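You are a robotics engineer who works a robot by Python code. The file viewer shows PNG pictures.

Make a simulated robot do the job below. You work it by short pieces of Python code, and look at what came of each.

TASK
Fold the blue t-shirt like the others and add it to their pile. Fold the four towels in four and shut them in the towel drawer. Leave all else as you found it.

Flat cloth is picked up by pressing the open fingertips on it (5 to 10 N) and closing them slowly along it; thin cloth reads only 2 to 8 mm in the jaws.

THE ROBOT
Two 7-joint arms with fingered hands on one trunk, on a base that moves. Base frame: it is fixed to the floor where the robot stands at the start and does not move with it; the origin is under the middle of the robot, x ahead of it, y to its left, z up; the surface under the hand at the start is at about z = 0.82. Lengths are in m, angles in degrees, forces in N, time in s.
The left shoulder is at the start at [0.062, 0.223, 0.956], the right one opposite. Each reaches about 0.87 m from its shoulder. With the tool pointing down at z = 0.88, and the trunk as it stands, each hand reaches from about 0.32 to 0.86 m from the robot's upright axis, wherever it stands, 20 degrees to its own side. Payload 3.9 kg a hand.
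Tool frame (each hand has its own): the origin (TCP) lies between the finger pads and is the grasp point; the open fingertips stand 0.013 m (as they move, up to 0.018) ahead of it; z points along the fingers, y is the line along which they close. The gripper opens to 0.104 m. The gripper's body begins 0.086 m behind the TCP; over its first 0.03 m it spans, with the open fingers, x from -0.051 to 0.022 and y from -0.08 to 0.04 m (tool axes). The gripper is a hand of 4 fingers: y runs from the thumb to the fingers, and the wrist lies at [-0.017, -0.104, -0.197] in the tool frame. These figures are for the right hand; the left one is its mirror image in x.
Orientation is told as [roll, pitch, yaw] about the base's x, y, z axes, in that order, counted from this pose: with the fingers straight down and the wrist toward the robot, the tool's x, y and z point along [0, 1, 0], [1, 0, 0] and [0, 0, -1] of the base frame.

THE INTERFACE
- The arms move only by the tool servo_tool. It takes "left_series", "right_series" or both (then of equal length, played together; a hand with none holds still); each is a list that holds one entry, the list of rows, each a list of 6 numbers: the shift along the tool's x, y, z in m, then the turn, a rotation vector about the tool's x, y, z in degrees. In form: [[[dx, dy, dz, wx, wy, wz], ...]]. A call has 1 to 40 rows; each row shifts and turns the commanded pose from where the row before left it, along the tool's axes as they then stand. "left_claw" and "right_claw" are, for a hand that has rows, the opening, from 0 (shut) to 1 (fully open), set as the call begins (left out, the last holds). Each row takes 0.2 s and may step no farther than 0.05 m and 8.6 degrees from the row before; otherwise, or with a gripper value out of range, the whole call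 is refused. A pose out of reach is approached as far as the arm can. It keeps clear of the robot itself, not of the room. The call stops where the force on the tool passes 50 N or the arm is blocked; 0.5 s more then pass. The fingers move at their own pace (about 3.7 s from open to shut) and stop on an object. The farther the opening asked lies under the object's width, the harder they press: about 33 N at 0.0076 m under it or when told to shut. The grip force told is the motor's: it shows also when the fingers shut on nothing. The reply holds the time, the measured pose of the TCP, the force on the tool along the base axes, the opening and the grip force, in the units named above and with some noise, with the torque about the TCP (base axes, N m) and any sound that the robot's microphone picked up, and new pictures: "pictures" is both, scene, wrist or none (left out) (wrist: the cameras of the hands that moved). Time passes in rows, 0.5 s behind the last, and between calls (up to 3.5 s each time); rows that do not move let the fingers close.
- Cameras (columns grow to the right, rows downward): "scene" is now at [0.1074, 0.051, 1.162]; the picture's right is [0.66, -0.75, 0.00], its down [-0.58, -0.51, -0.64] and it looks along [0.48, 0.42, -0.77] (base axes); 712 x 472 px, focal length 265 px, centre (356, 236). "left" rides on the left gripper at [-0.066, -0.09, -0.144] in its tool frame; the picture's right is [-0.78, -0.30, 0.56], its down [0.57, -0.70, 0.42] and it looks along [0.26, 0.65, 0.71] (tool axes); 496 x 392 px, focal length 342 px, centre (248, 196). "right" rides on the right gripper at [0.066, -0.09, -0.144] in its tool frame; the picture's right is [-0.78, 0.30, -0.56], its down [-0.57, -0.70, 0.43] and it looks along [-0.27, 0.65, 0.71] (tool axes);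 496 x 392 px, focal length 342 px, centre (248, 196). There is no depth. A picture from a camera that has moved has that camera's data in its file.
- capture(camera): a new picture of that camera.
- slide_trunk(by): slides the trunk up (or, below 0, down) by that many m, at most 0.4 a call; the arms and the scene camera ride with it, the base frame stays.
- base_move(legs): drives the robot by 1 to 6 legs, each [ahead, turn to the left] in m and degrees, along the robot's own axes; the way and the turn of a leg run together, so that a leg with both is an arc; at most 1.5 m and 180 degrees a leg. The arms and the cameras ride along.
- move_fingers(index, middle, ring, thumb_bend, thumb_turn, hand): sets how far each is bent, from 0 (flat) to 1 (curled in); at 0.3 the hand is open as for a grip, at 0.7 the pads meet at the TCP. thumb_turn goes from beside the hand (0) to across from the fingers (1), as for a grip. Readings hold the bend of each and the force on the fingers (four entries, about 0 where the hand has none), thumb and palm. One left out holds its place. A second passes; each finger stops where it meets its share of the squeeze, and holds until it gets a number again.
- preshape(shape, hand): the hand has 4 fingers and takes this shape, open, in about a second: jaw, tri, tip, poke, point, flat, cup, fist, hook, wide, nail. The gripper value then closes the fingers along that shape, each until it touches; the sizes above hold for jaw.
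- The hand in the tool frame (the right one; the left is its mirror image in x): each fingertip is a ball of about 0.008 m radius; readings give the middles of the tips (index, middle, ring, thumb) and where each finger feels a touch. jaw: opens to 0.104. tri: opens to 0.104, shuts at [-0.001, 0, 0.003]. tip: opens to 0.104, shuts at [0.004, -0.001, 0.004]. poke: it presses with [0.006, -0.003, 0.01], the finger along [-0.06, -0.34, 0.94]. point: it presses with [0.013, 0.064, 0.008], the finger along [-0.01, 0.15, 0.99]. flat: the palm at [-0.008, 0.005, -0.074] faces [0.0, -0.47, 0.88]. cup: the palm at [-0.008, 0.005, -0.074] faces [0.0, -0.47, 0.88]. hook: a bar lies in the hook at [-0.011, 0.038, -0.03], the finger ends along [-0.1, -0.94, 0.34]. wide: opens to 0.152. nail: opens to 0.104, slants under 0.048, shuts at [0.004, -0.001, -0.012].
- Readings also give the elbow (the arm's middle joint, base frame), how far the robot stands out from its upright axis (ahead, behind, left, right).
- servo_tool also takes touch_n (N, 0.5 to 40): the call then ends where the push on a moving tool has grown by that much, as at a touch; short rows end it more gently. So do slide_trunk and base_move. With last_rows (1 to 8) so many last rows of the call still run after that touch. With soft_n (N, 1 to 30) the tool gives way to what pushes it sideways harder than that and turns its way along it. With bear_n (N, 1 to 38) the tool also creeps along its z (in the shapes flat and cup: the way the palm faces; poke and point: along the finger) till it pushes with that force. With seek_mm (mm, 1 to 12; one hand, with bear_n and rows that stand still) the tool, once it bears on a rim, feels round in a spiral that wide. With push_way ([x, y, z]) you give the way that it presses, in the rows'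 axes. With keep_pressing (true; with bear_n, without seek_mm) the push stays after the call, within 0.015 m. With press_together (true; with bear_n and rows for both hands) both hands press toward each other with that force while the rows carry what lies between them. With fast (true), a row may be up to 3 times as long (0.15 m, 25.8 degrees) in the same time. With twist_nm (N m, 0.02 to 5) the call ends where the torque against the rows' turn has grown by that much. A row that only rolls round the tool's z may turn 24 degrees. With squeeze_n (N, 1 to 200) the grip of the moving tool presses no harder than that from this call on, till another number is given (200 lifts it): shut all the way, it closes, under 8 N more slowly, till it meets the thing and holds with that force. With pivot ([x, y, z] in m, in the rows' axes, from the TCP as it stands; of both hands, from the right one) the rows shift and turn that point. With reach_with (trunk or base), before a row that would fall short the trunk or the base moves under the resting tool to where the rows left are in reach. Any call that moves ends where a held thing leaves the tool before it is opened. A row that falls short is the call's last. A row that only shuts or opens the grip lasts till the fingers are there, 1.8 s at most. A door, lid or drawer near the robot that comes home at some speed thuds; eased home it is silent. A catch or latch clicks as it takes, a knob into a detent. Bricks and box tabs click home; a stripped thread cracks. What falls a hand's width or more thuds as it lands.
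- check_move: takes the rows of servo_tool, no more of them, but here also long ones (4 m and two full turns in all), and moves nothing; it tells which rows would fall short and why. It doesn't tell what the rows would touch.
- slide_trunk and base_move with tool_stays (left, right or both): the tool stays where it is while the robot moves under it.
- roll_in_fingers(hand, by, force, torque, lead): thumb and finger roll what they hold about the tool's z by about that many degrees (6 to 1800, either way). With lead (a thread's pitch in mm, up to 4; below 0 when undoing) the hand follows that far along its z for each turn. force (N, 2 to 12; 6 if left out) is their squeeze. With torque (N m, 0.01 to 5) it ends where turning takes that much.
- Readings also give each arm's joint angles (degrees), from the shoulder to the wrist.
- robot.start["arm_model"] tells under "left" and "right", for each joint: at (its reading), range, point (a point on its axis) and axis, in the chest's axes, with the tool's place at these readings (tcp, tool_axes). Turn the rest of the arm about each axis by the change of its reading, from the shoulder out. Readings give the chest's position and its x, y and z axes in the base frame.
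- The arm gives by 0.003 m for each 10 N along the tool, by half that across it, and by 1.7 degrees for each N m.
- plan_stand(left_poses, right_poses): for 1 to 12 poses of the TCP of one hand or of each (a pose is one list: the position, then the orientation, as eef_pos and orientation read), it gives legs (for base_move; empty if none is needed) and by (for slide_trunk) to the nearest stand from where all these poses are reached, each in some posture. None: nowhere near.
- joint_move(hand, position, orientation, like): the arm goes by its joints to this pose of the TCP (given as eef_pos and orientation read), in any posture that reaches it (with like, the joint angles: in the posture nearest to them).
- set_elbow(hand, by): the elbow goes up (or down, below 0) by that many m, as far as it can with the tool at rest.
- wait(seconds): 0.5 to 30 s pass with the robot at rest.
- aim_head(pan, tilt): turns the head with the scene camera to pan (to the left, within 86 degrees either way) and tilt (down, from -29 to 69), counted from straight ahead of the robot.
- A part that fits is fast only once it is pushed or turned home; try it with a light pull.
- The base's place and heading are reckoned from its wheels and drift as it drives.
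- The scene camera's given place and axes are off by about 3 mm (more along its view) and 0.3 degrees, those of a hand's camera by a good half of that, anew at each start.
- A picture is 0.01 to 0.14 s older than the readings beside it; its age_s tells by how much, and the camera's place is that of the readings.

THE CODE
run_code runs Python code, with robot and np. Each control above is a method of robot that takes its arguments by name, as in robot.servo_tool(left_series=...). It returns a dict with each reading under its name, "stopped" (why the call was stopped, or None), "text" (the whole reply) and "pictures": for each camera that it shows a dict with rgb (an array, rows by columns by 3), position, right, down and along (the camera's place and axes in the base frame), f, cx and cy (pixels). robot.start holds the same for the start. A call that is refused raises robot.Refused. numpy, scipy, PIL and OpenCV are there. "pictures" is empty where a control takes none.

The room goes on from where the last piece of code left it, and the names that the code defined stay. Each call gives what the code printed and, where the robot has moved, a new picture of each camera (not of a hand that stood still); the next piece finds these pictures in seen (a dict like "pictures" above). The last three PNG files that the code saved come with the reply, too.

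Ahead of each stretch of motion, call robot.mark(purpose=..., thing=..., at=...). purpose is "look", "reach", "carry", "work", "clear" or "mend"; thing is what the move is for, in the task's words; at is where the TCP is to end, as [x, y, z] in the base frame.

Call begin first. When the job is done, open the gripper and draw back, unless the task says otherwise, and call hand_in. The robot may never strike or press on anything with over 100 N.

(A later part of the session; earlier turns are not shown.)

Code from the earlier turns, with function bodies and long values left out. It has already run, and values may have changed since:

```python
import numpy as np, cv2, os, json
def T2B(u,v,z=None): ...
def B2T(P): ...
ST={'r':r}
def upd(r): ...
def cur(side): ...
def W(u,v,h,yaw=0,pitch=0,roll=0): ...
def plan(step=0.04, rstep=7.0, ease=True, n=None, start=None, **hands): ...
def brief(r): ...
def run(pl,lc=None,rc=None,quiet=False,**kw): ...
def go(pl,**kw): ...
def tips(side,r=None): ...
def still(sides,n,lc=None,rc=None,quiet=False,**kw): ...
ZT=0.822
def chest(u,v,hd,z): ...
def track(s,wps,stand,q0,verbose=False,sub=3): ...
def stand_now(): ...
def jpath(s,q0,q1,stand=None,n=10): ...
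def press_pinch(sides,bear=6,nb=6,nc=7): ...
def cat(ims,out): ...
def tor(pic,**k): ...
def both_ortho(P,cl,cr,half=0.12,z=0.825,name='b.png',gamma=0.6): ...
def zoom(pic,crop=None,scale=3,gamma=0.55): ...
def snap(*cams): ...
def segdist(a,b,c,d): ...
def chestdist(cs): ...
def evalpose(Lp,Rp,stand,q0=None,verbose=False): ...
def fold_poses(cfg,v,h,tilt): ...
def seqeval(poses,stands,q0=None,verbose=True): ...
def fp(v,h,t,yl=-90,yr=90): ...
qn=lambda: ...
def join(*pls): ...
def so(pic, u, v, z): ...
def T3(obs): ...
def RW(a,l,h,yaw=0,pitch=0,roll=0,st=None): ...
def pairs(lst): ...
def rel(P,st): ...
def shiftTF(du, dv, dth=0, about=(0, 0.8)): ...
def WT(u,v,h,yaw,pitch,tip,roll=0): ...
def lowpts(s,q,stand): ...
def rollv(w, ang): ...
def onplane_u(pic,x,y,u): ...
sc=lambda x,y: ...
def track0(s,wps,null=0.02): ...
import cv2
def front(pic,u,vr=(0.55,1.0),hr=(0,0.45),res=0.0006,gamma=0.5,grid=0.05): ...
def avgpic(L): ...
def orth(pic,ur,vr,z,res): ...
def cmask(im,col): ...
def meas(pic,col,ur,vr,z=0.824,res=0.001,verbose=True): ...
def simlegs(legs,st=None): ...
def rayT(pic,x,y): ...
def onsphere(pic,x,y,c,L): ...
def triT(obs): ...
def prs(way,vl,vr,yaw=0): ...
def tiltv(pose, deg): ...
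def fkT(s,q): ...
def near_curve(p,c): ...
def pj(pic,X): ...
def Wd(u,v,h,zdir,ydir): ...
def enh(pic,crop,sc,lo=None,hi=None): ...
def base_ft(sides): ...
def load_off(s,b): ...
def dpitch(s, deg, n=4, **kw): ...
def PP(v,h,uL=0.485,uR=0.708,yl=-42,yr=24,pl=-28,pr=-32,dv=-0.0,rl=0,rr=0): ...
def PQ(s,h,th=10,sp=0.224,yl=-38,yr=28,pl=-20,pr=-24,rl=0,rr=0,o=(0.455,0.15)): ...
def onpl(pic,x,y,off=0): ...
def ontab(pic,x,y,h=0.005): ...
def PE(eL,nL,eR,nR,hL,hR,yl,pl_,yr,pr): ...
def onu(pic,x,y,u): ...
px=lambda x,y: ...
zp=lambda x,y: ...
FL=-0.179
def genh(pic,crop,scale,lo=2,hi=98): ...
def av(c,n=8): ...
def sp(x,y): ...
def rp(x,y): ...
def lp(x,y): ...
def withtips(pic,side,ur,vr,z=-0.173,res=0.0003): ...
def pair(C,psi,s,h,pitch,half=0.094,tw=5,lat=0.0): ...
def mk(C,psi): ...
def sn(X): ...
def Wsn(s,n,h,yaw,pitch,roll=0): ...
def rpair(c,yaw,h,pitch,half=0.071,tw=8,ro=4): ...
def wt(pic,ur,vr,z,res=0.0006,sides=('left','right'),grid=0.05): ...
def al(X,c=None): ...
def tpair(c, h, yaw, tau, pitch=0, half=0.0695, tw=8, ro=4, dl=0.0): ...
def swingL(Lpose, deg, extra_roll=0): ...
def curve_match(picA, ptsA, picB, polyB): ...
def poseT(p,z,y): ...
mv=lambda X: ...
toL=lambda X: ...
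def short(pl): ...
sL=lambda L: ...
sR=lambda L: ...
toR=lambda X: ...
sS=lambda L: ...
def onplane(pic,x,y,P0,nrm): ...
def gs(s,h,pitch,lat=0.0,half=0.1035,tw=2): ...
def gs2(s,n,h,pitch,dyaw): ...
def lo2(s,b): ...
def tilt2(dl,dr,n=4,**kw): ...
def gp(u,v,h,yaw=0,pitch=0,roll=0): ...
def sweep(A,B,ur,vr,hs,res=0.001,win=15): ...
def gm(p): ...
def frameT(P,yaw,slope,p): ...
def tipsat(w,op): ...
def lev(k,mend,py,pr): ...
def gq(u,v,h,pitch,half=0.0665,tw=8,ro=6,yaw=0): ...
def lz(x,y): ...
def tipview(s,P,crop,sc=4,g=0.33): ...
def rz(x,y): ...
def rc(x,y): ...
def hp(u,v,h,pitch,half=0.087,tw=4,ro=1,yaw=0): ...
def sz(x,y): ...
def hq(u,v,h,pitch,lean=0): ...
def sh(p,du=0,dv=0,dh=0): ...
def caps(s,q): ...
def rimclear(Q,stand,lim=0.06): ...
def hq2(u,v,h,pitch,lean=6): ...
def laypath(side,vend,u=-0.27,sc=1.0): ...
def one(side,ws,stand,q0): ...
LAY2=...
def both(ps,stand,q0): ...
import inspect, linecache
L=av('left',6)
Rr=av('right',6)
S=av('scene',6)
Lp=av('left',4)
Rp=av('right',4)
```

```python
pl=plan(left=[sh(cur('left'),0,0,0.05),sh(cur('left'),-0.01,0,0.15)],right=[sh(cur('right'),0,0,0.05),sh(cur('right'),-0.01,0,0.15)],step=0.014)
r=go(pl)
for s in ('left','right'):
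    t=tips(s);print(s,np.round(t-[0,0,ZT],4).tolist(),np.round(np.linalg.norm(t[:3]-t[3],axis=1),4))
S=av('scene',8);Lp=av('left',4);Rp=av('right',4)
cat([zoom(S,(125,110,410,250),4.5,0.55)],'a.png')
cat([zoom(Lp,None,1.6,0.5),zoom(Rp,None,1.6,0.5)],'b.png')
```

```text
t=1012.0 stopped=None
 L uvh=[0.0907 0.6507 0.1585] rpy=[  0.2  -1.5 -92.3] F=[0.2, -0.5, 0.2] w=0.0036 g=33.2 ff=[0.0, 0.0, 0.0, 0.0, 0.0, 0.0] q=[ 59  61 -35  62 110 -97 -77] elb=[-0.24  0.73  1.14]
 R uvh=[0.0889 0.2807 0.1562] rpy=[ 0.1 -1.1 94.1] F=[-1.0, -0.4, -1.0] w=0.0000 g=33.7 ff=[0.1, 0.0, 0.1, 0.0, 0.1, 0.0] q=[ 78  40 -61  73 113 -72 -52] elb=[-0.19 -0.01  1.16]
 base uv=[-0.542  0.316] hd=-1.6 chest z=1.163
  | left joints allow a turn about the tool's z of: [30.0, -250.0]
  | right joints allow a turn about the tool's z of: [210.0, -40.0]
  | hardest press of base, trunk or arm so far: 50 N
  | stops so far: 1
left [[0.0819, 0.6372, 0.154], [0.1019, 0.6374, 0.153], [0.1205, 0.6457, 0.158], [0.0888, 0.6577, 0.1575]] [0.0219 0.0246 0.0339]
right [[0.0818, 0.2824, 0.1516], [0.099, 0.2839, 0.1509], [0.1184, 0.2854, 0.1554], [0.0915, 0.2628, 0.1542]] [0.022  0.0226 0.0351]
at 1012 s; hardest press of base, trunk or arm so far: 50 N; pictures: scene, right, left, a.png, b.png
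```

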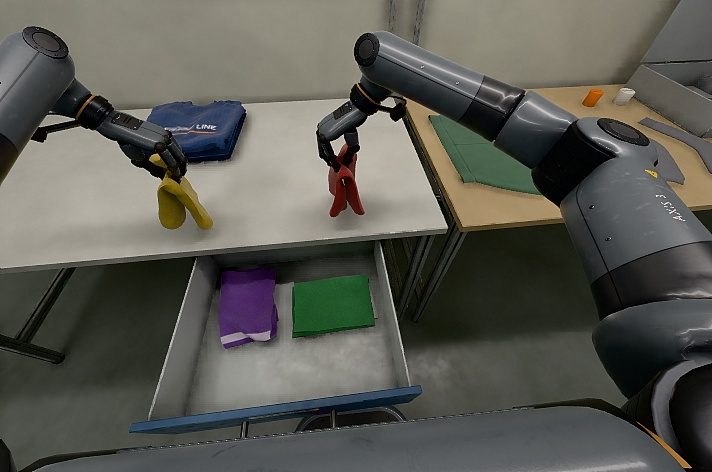

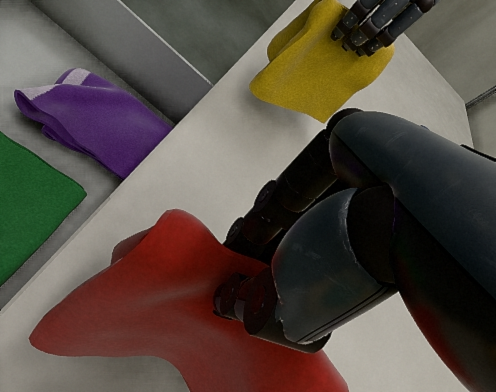

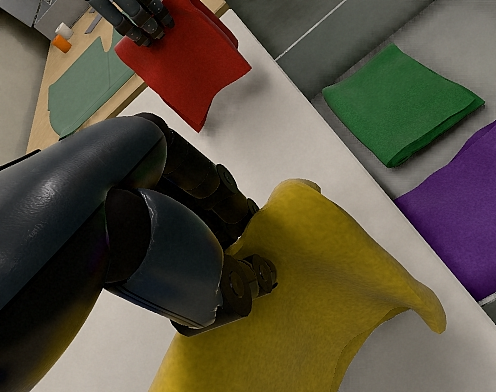

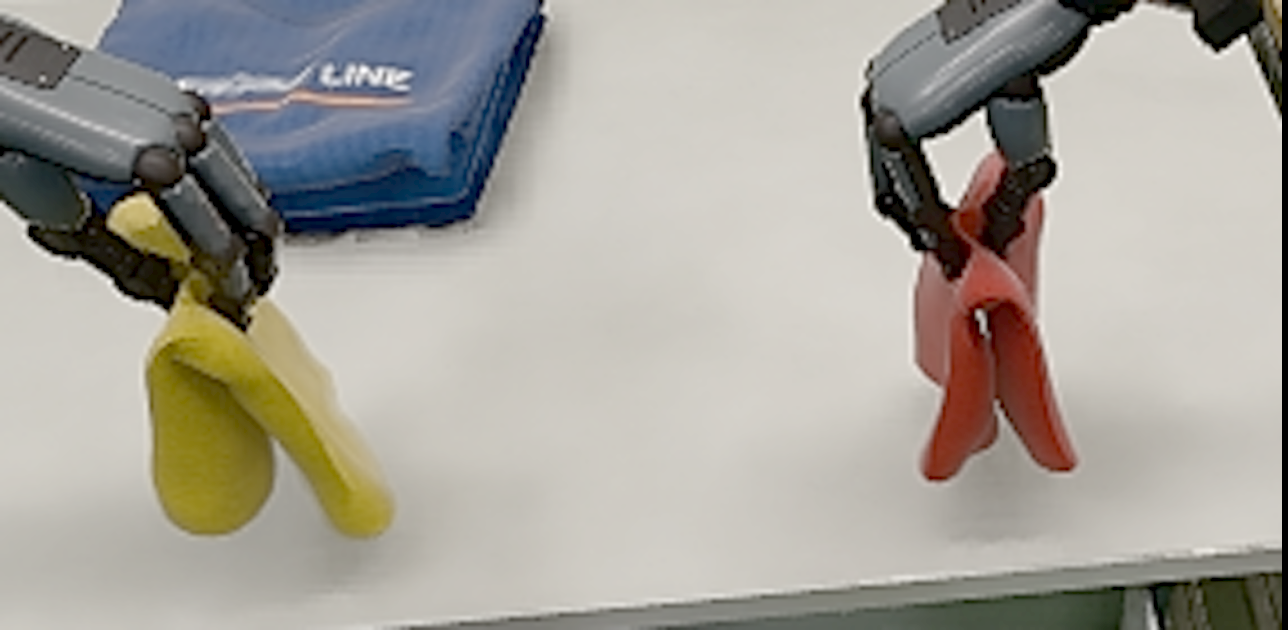

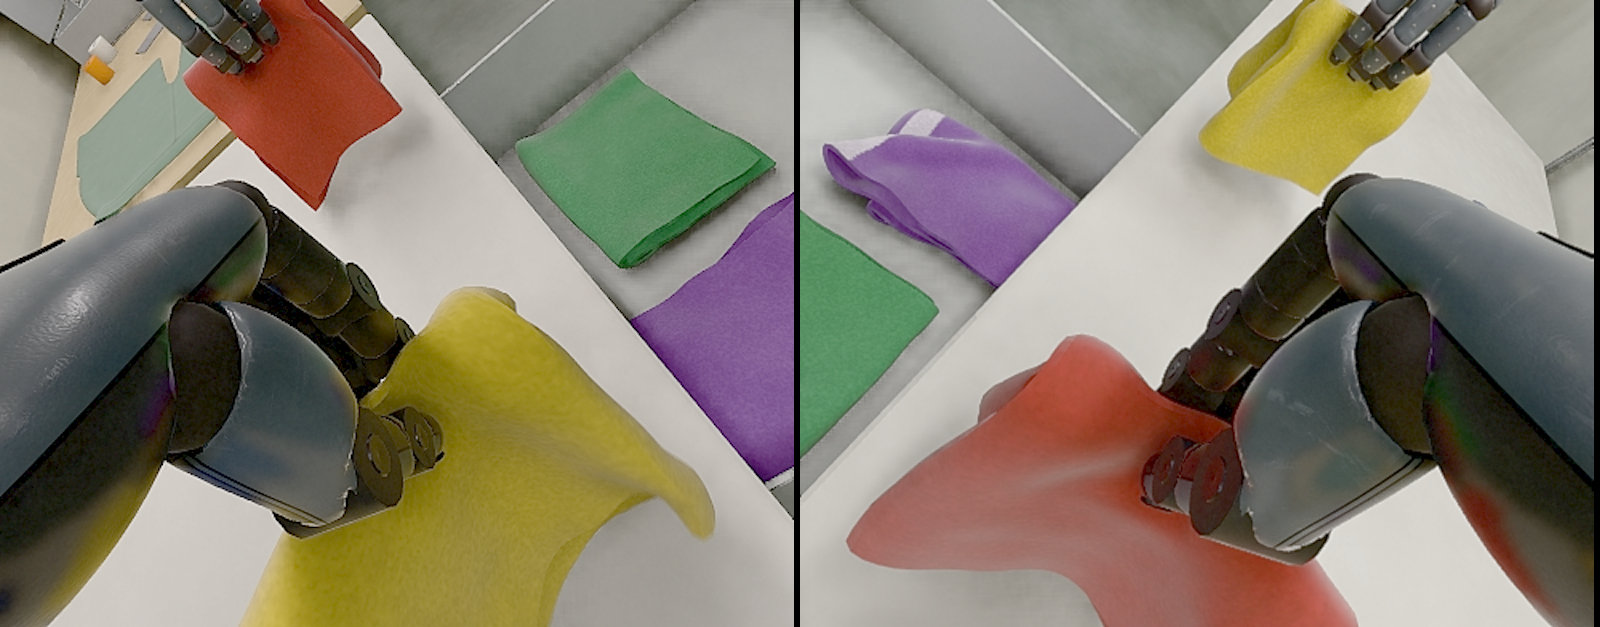

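```python
robot.mark(purpose='carry',thing='yellow and red towels',at=list(map(float,W(-0.228,0.275,FL+0.036)[0])))
r=upd(robot.base_move(legs=[[-0.24,0]]));brief(r)
S=av('scene',10);Lp=av('left',6);Rp=av('right',6)
cat([zoom(S,(125,100,460,360),3.6,0.55)],'a.png')
cat([zoom(Lp,None,1.6,0.5),zoom(Rp,None,1.6,0.5)],'b.png')
```

```text
t=1014.9 stopped=None
 L uvh=[-0.1547  0.6579  0.1567] rpy=[  0.   -1.5 -91.9] F=[0.0, -0.6, 0.7] w=0.0036 g=33.1 ff=[0.0, 0.0, 0.0, 0.1, 0.0, 0.0] q=[ 59  61 -35  62 110 -97 -76] elb=[-0.49  0.74  1.14]
 R uvh=[-0.1572  0.2883  0.1556] rpy=[ 0.1 -1.1 94. ] F=[-1.2, -0.3, -0.6] w=0.0000 g=32.4 ff=[0.0, 0.1, 0.1, 0.1, 0.1, 0.1] q=[ 78  40 -61  73 113 -72 -52] elb=[-0.43 -0.    1.16]
 base uv=[-0.788  0.321] hd=-1.9 chest z=1.163
  | hardest press of base, trunk or arm so far: 50 N
  | stops so far: 1
at 1016 s; hardest press of base, trunk or arm so far: 50 N; pictures: scene, right, left, a.png, b.png
```

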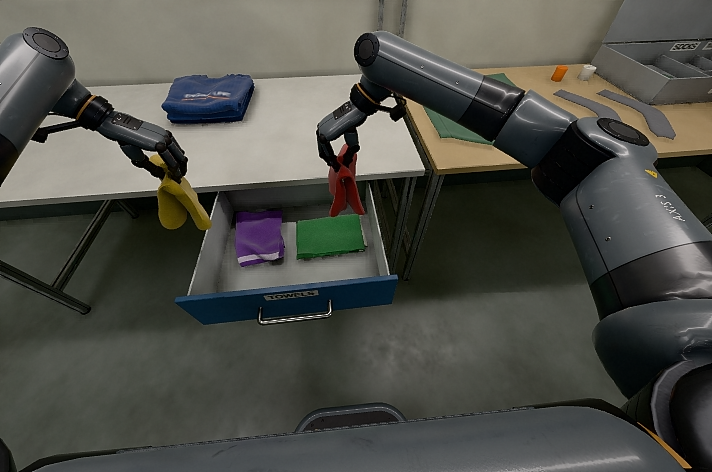

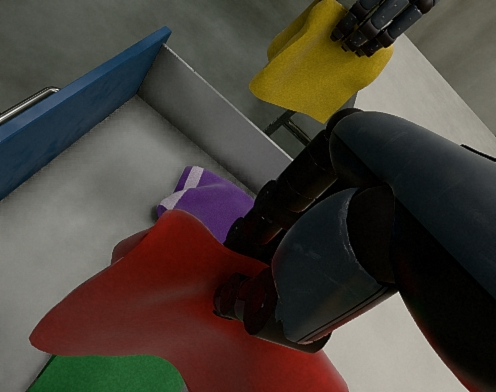

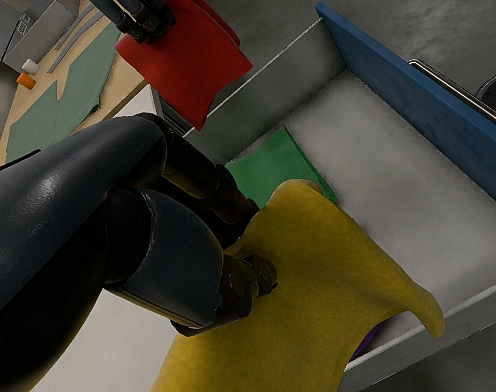

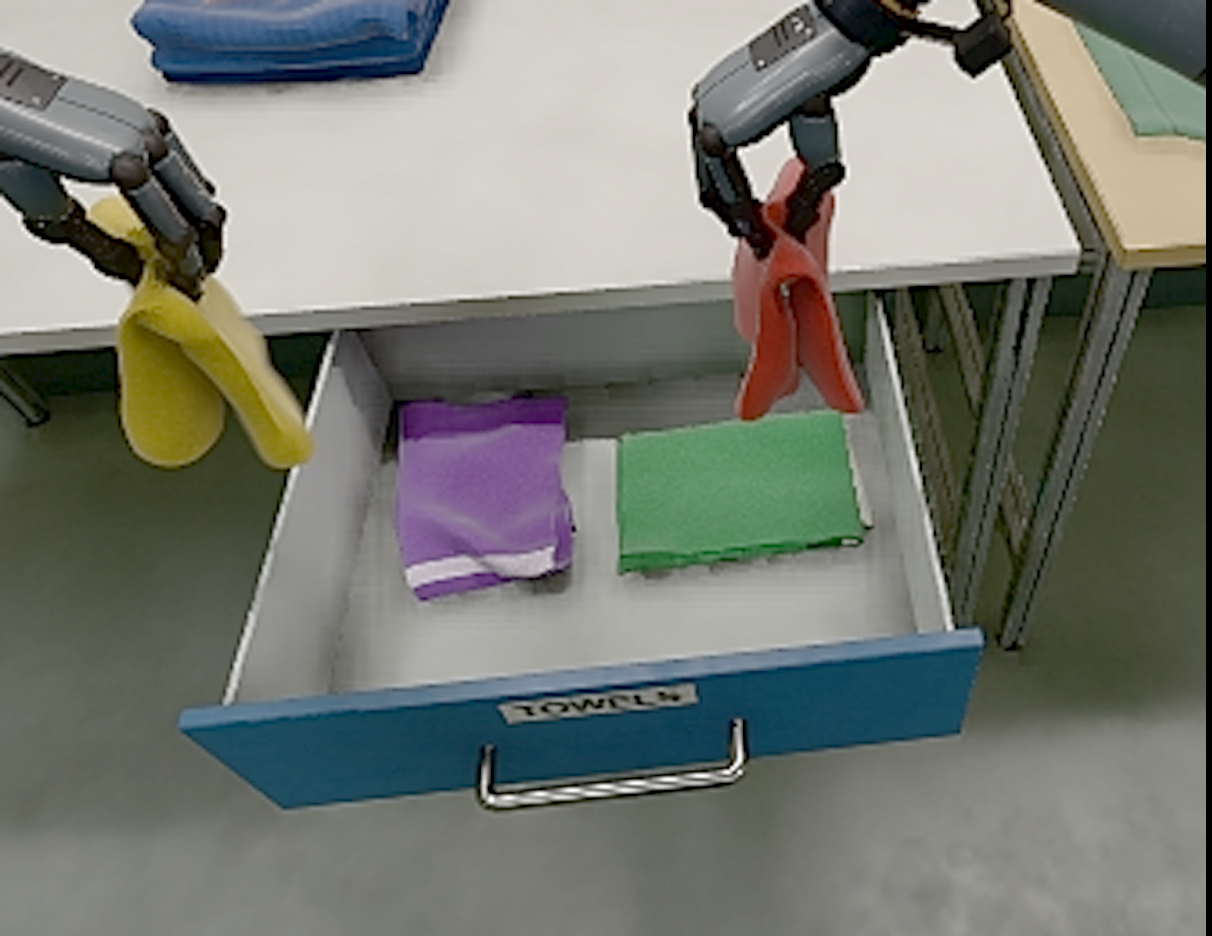

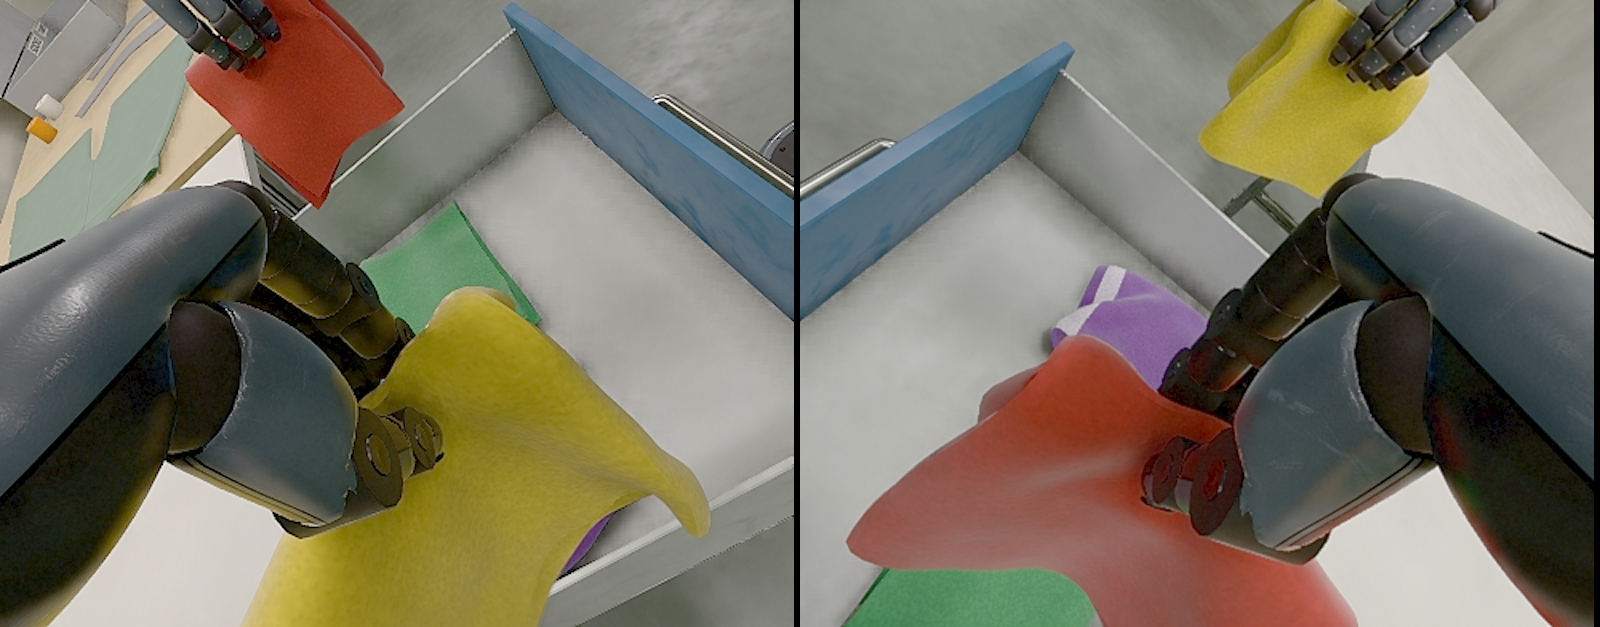

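```python
def drawrim(P,sc=1.6,g=0.5):
    im=zoom(P,None,sc,g).copy()
    segs=[([-0.349,0.165,-0.032],[-0.349,0.69,-0.032]),([-0.368,0.165,-0.032],[-0.368,0.69,-0.032]),([-0.349,0.18,FL],[-0.349,0.669,FL]),([-0.349,0.18,FL],[0,0.18,FL]),([-0.349,0.669,FL],[0,0.669,FL]),([-0.349,0.18,-0.04],[0,0.18,-0.04]),([-0.349,0.669,-0.04],[0,0.669,-0.04])]
    for a,b_ in segs:
        for t in np.linspace(0,1,30):
            X=np.array(a)*(1-t)+np.array(b_)*t
            if np.dot(T2B(X[0],X[1],ZT+X[2])-P['position'],P['along'])<0.02: continue
            q=(pj(P,X)+0.5)*sc;cv2.circle(im,tuple(q.astype(int)),1,(255,0,0),-1)
    return im
cat([drawrim(Lp),drawrim(Rp)],'a.png')
VL,VR=0.552,0.288
ps=[(W(-0.24,0.61,0.15,-50,4),W(-0.24,0.288,0.15,50,4)),(W(-0.33,0.565,0.135,-12,12),W(-0.33,VR,0.135,12,12)),(W(-0.385,VL,0.11,0,20),W(-0.385,VR,0.11,0,20))]+[(W(u,VL,h,0,p),W(u,VR,h,0,p)) for u,h,p in LAY2]
o,res=both(ps,stand_now(),qn());print(res)
for x in o: print({k:v.astype(int).tolist() for k,v in x['q'].items()},rimclear(x['q'],stand_now()))
```

```text
{'err': 0.003, 'mg': [27, 2, 0, 1, 17, 34, 34, 38, 43, 46, 47], 'dc': 0.053, 'da': 0.092, 'lfront': (0.006, 5), 'lleft': (0.058, 4), 'rfront': (0.008, 5), 'rright': (0.05, 4)}
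{'left': [34, 90, -31, 115, 102, -58, -16], 'right': [77, 60, -73, 117, 77, -55, 26]} {}
{'left': [28, 102, -33, 142, 74, -60, 51], 'right': [78, 59, -77, 134, 62, -78, 81]} {}
{'left': [5, 42, -8, 144, 43, -115, 44], 'right': [78, 57, -79, 138, 67, -84, 97]} {}
{'left': [14, 83, -25, 143, 66, -82, 62], 'right': [76, 55, -82, 134, 68, -81, 95]} {}
{'left': [40, 80, -54, 127, 78, -81, 58], 'right': [75, 49, -83, 117, 80, -78, 82]} {'lfront': (0.023, 5), 'rfront': (0.031, 5)}
{'left': [52, 70, -67, 109, 84, -81, 51], 'right': [74, 40, -84, 98, 89, -78, 70]} {'lfront': (0.006, 5), 'rfront': (0.008, 5)}
{'left': [54, 60, -72, 94, 86, -81, 45], 'right': [71, 31, -85, 81, 91, -78, 60]} {'lfront': (0.011, 5), 'rfront': (0.016, 5), 'rright': (0.058, 5)}
{'left': [53, 54, -75, 84, 84, -77, 41], 'right': [68, 25, -86, 70, 89, -75, 55]} {'lfront': (0.044, 5), 'rfront': (0.047, 5), 'rright': (0.055, 4)}
{'left': [52, 51, -76, 80, 81, -72, 40], 'right': [66, 22, -87, 65, 85, -71, 54]} {'rright': (0.052, 4)}
{'left': [51, 52, -76, 81, 73, -65, 44], 'right': [65, 23, -88, 67, 76, -66, 58]} {'lleft': (0.058, 4), 'rright': (0.05, 4)}
{'left': [48, 53, -76, 84, 65, -58, 48], 'right': [63, 24, -88, 70, 66, -61, 64]} {'rright': (0.057, 4)}
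at 1016 s; hardest press of base, trunk or arm so far: 50 N; pictures: a.png
```

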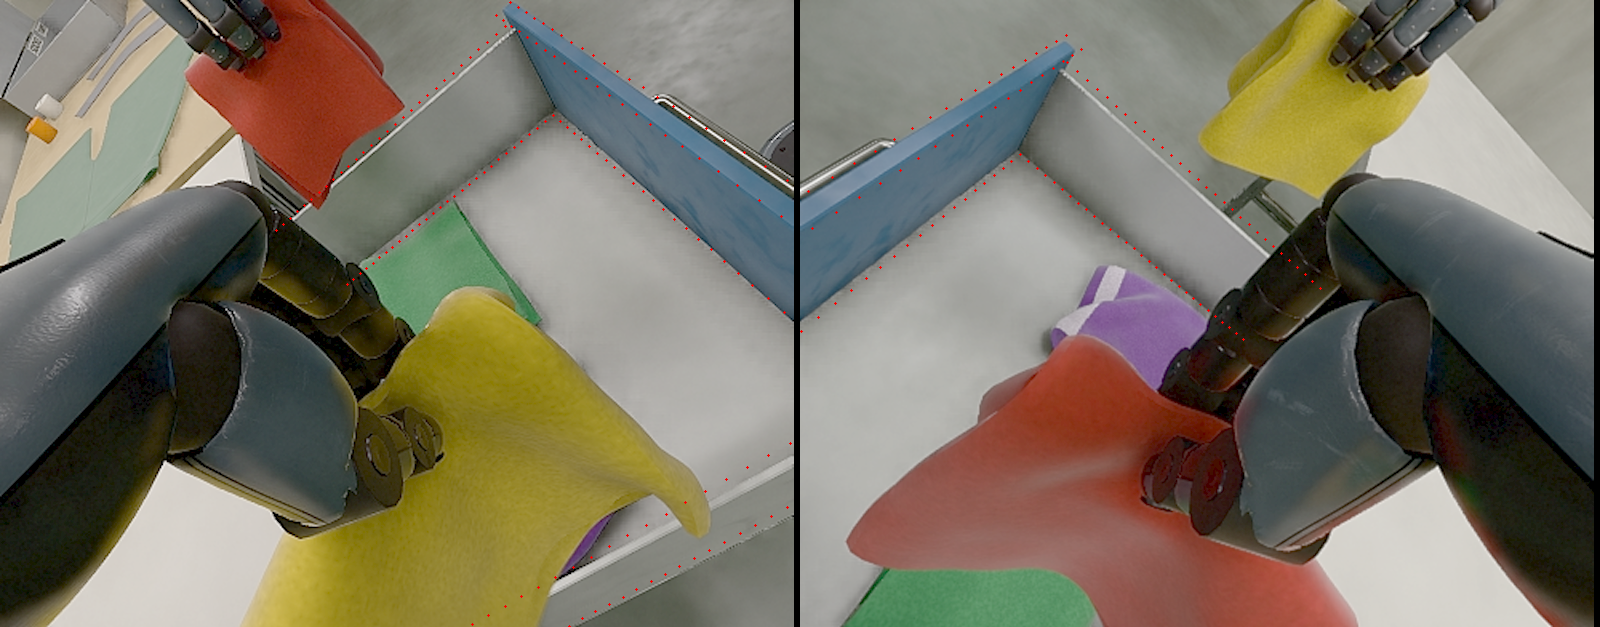

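```python
ps=[(W(-0.235,0.61,0.145,-50,10),W(-0.235,VR,0.145,50,10)),(W(-0.315,0.565,0.125,-12,25),W(-0.315,VR,0.125,12,25)),(W(-0.372,VL,0.105,0,32),W(-0.372,VR,0.105,0,32)),(W(-0.38,VL,0.07,0,35),W(-0.38,VR,0.07,0,35))]
o,res=both(ps,stand_now(),qn());print(res)
pl=plan(left=[p[0] for p in ps],right=[p[1] for p in ps],step=0.022,rstep=6)
print(len(pl['left']))
r=go(pl)
for s in ('left','right'):
    t=tips(s);print(s,np.round(np.linalg.norm(t[:3]-t[3],axis=1),4))
S=av('scene',10);Lp=av('left',6);Rp=av('right',6)
cat([zoom(S,(125,150,460,410),3.6,0.55)],'a.png')
cat([zoom(Lp,None,1.6,0.5),zoom(Rp,None,1.6,0.5)],'b.png')
```

```text
{'err': 0.0, 'mg': [31, 14, 6, 8], 'dc': 0.086, 'da': 0.092}
21
t=1021.4 stopped=None
 L uvh=[-0.381   0.5523  0.0703] rpy=[-0.1 35.2 -0.1] F=[-0.1, -0.6, 0.8] w=0.0003 g=33.4 ff=[0.0, 0.0, 0.1, 0.0, 0.0, 0.0] q=[ 37  86 -46 136  80 -81  60] elb=[-0.6   0.82  1.16]
 R uvh=[-0.3804  0.288   0.0702] rpy=[-0.1 35.1  0.1] F=[-0.8, -0.7, -0.8] w=0.0000 g=33.1 ff=[0.0, 0.0, 0.1, 0.0, 0.0, 0.0] q=[ 81  53 -84 126  82 -77  87] elb=[-0.46 -0.06  1.19]
 base uv=[-0.788  0.321] hd=-1.9 chest z=1.165
  | left joints allow a turn about the tool's z of: [210.0, -150.0]
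  | right joints allow a turn about the tool's z of: [130.0, -180.0]
  | hardest press of base, trunk or arm so far: 50 N
  | stops so far: 1
left [0.0221 0.0226 0.0312]
right [0.0253 0.0234 0.0286]
at 1022 s; hardest press of base, trunk or arm so far: 50 N; pictures: scene, right, left, a.png, b.png
```

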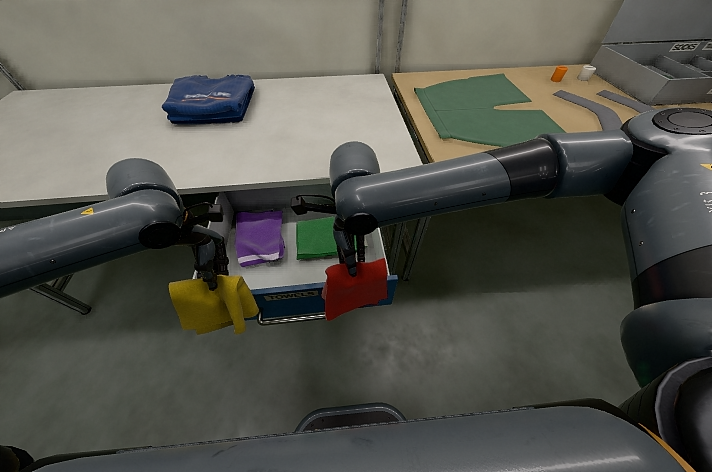

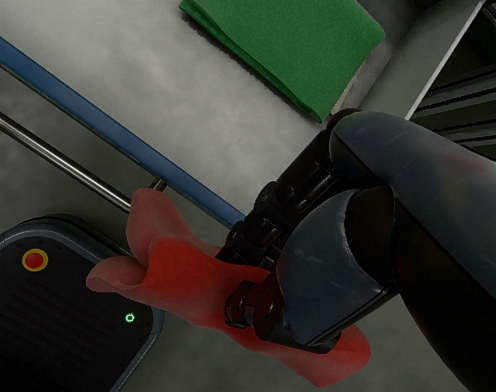

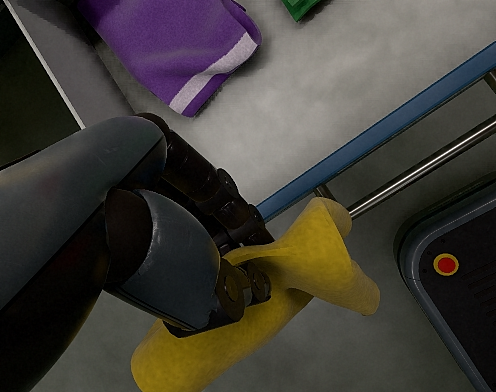

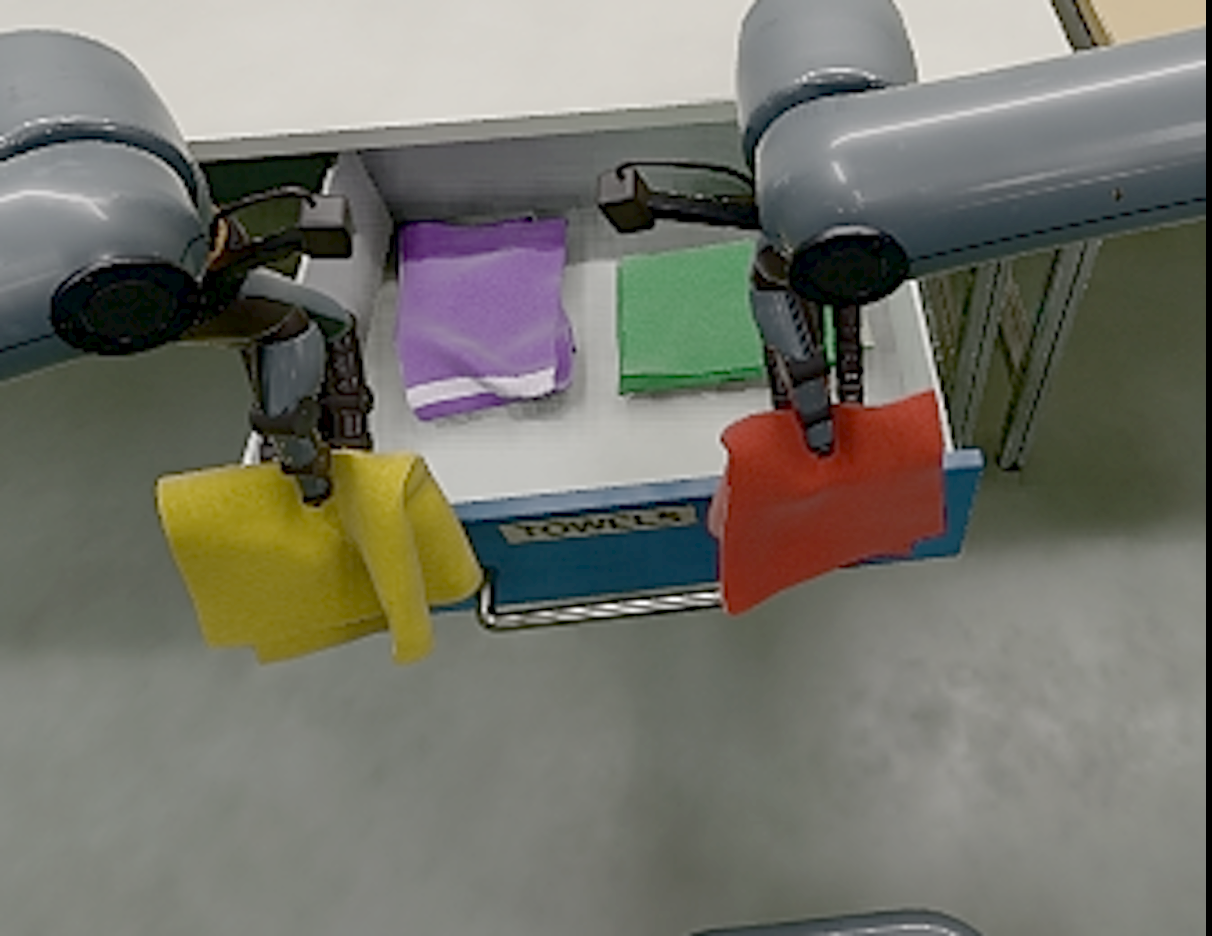

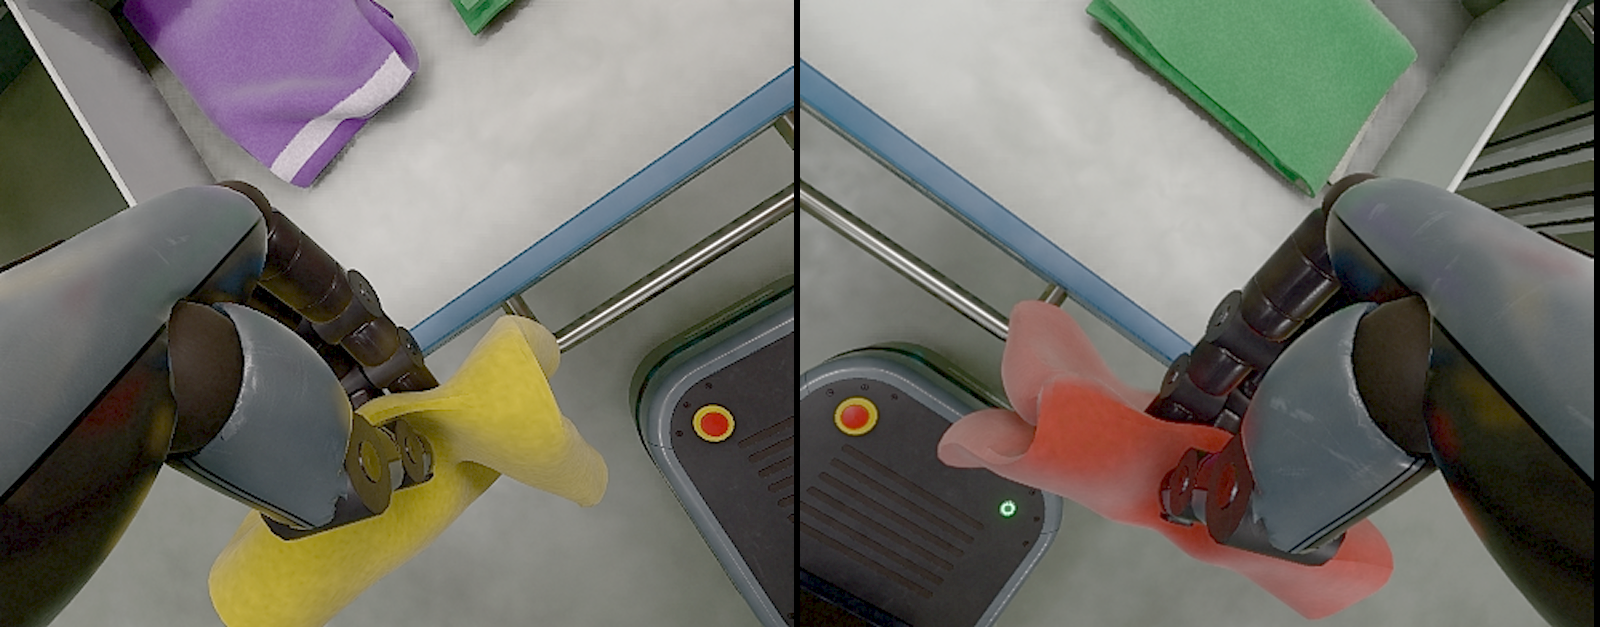

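```python
LA=[(-0.356,0.035,40),(-0.318,0.0,46),(-0.293,-0.048,50),(-0.283,-0.095,50)]
ps=[(W(u,VL,h,0,p),W(u,VR,h,0,p)) for u,h,p in LA]
pl=plan(left=[p[0] for p in ps],right=[p[1] for p in ps],step=0.016,rstep=5)
r=go(pl)
print(rimclear(qn(),stand_now()))
for s in ('left','right'):
    t=tips(s);print(s,np.round(np.linalg.norm(t[:3]-t[3],axis=1),4))
S=av('scene',10);Lp=av('left',6);Rp=av('right',6)
cat([zoom(S,(150,180,430,340),4.5,0.55)],'a.png')
cat([zoom(Lp,None,1.6,0.5),zoom(Rp,None,1.6,0.5)],'b.png')
```

```text
t=1027.0 stopped=None
 L uvh=[-0.2815  0.552  -0.0947] rpy=[ 0.  49.4  0. ] F=[0.6, -0.4, 0.8] w=0.0000 g=32.6 ff=[0.0, 0.1, 0.1, 0.0, 0.0, 0.1] q=[ 45  51 -62  84  76 -83  40] elb=[-0.5   0.72  1.05]
 R uvh=[-0.2831  0.2874 -0.0951] rpy=[ 0.1 49.6  0. ] F=[-1.1, -0.9, -0.7] w=0.0000 g=32.8 ff=[0.0, 0.0, 0.0, 0.0, 0.0, 0.0] q=[ 70  26 -88  71  91 -74  56] elb=[-0.43  0.05  1.08]
 base uv=[-0.788  0.321] hd=-1.9 chest z=1.164
  | left joints allow a turn about the tool's z of: [70.0, -90.0]
  | right joints allow a turn about the tool's z of: [50.0, -60.0]
  | hardest press of base, trunk or arm so far: 50 N
  | stops so far: 1
{'lfront': (0.044, 5), 'rfront': (0.046, 5), 'rright': (0.055, 4)}
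left [0.0215 0.0221 0.0312]
right [0.0242 0.0228 0.0286]
at 1027 s; hardest press of base, trunk or arm so far: 50 N; pictures: scene, right, left, a.png, b.png
```

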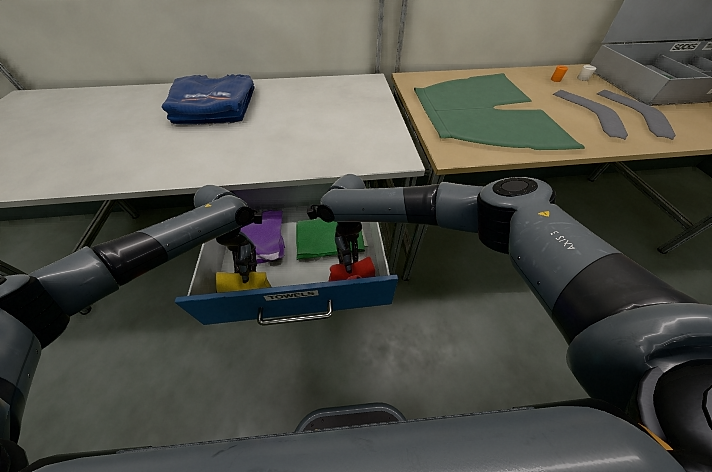

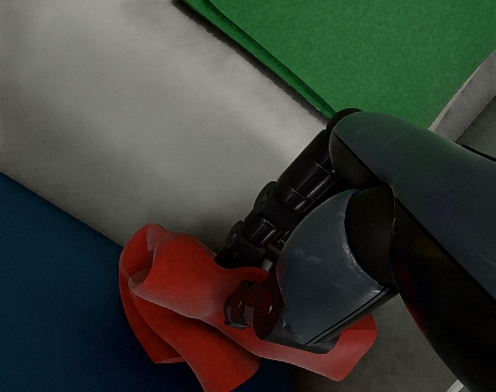

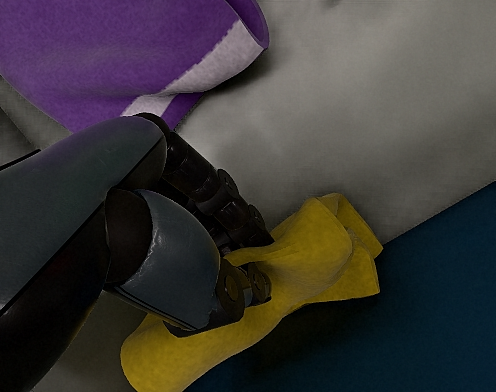

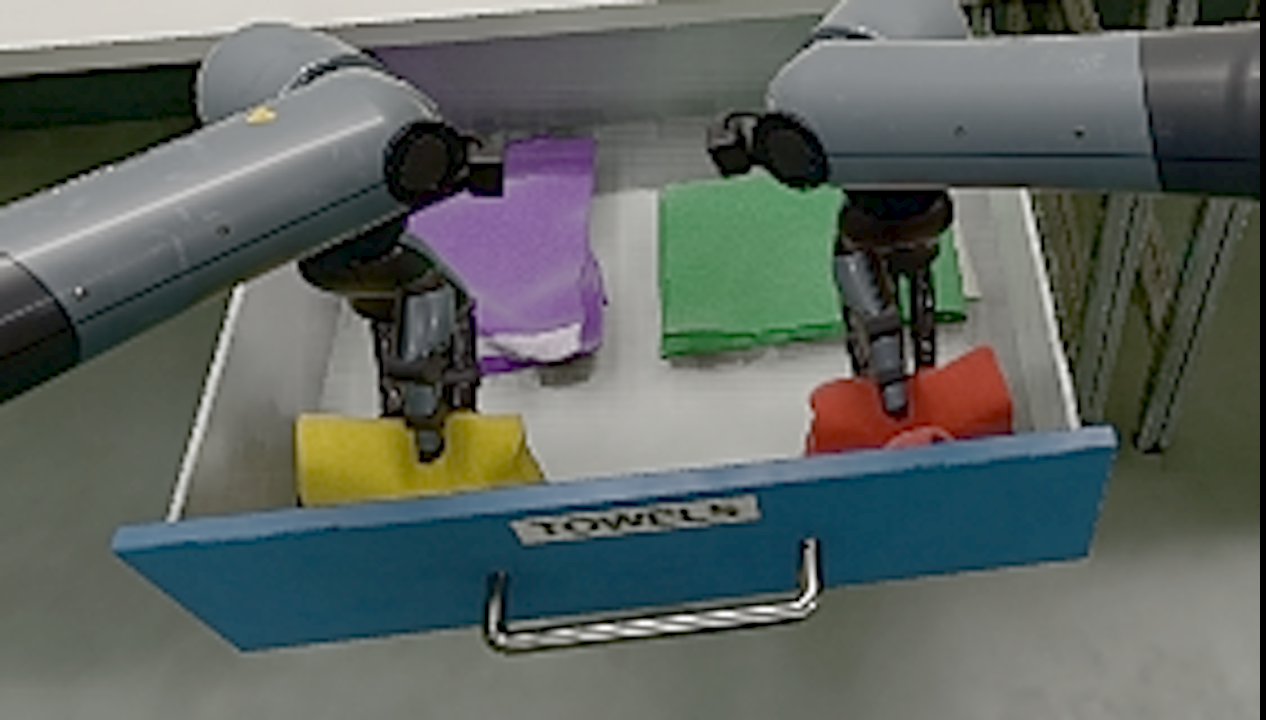

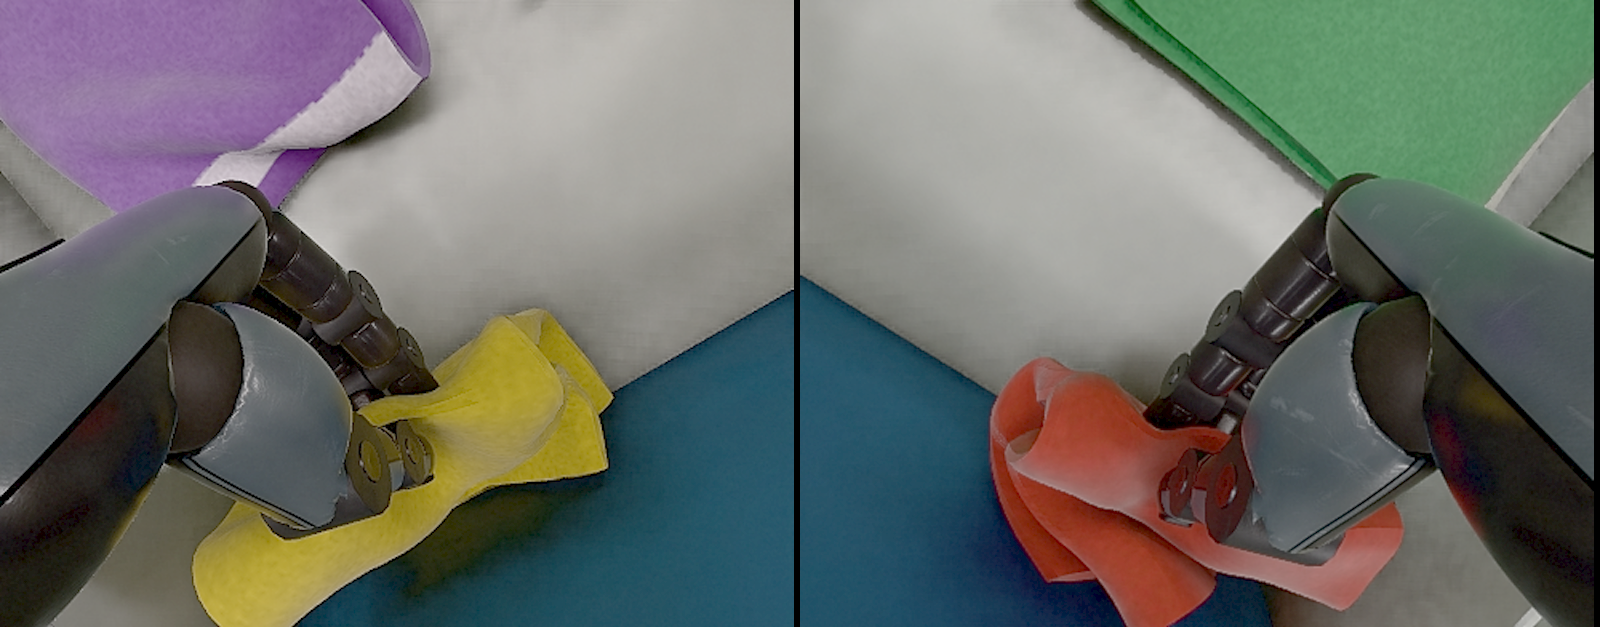

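```python
Lp=av('left',12);Rp=av('right',12)
cat([zoom(Lp,(60,170,420,392),3.6,0.38)],'a.png')
cat([zoom(Rp,(90,190,450,392),3.6,0.38)],'b.png')
for P in (Lp,Rp): print(np.round(B2T(np.array(P['position']))-[0,0,ZT],3))
```

```text
[-0.231  0.485  0.068]
[-0.233  0.353  0.066]
at 1027 s; hardest press of base, trunk or arm so far: 50 N; pictures: a.png, b.png
```

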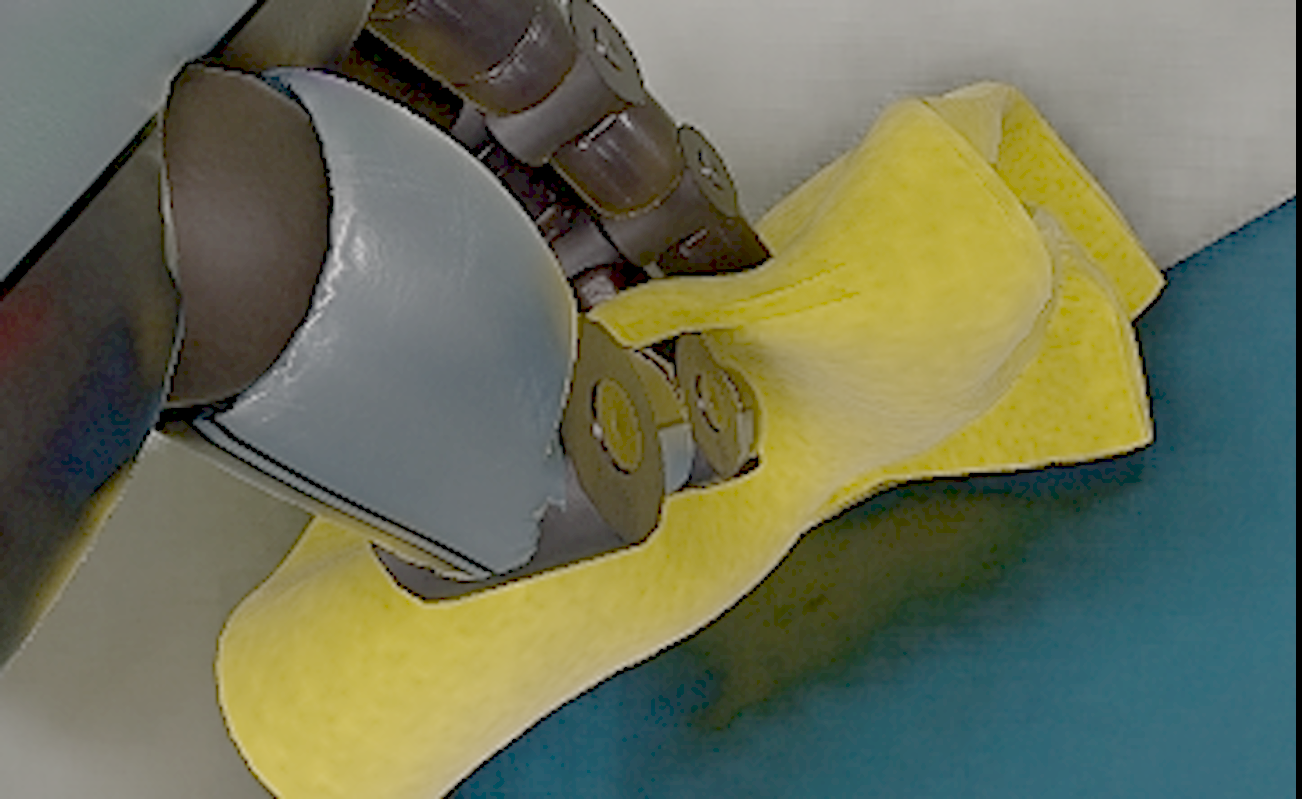

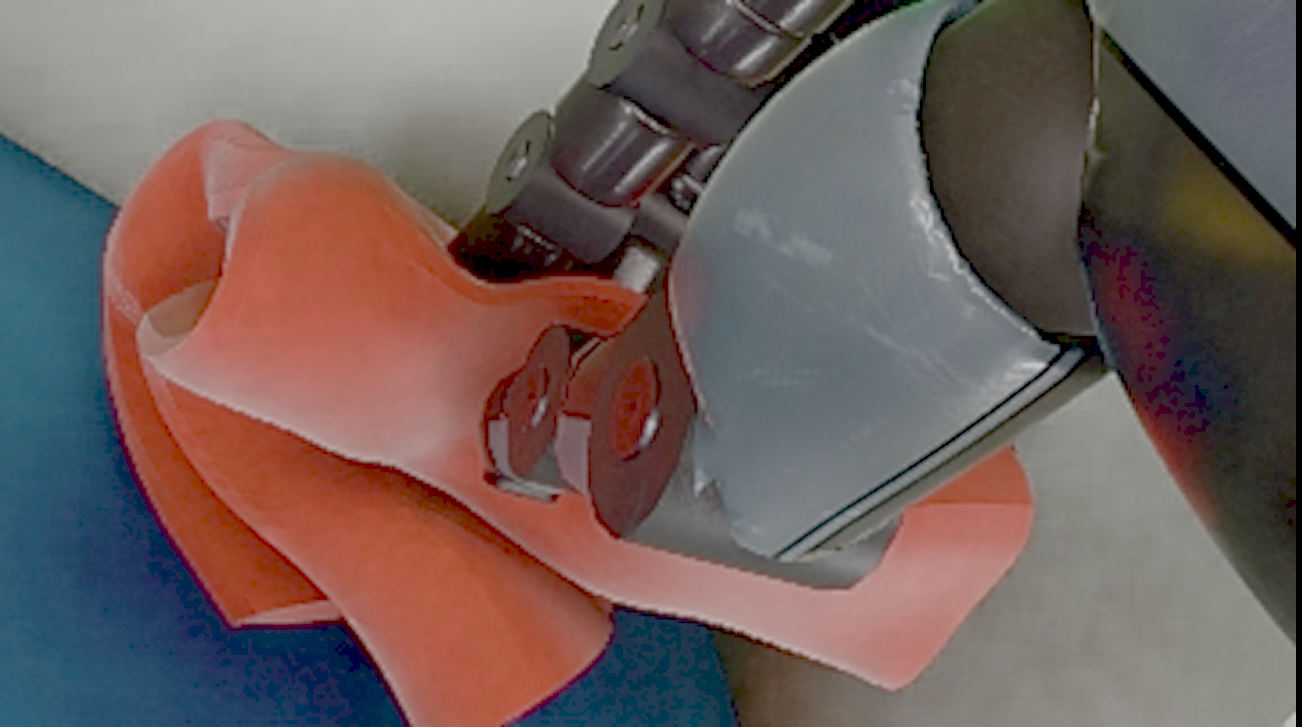

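```python
LA=[(-0.262,-0.092,50),(-0.243,-0.098,48)]
ps=[(W(u,VL,h,0,p),W(u,VR,h,0,p)) for u,h,p in LA]
o,res=both(ps+[(W(-0.215,VL,FL+0.04,0,35),W(-0.215,VR,FL+0.04,0,35))],stand_now(),qn());print(res)
pl=plan(left=[p[0] for p in ps],right=[p[1] for p in ps],step=0.008,rstep=5)
r=go(pl)
S=av('scene',10);Lp=av('left',8);Rp=av('right',8)
cat([zoom(S,(150,180,430,340),4.5,0.55)],'a.png')
cat([zoom(Lp,(60,130,420,392),2.2,0.38),zoom(Rp,(90,130,450,392),2.2,0.38)],'b.png')
```

```text
{'err': 0.0, 'mg': [33, 35, 42], 'dc': 0.048, 'da': 0.092, 'lleft': (0.059, 4), 'rright': (0.048, 4)}
t=1029.3 stopped=None
 L uvh=[-0.2435  0.5524 -0.0984] rpy=[ 0.1 48.3 -0.1] F=[0.2, -0.5, 0.7] w=0.0000 g=32.8 ff=[0.0, 0.1, 0.1, 0.0, 0.0, 0.1] q=[ 49  45 -63  72  75 -83  35] elb=[-0.48  0.69  1.05]
 R uvh=[-0.243   0.2884 -0.0976] rpy=[ 0.2 48.3  0.1] F=[-1.0, -0.6, -0.9] w=0.0000 g=32.8 ff=[0.0, 0.0, 0.0, 0.0, 0.0, 0.0] q=[ 70  18 -87  55  92 -75  47] elb=[-0.43  0.09  1.08]
 base uv=[-0.788  0.321] hd=-1.9 chest z=1.164
  | left joints allow a turn about the tool's z of: [50.0, -70.0]
  | right joints allow a turn about the tool's z of: [30.0, -50.0]
  | hardest press of base, trunk or arm so far: 50 N
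  | stops so far: 1
at 1029 s; hardest press of base, trunk or arm so far: 50 N; pictures: scene, right, left, a.png, b.png
```

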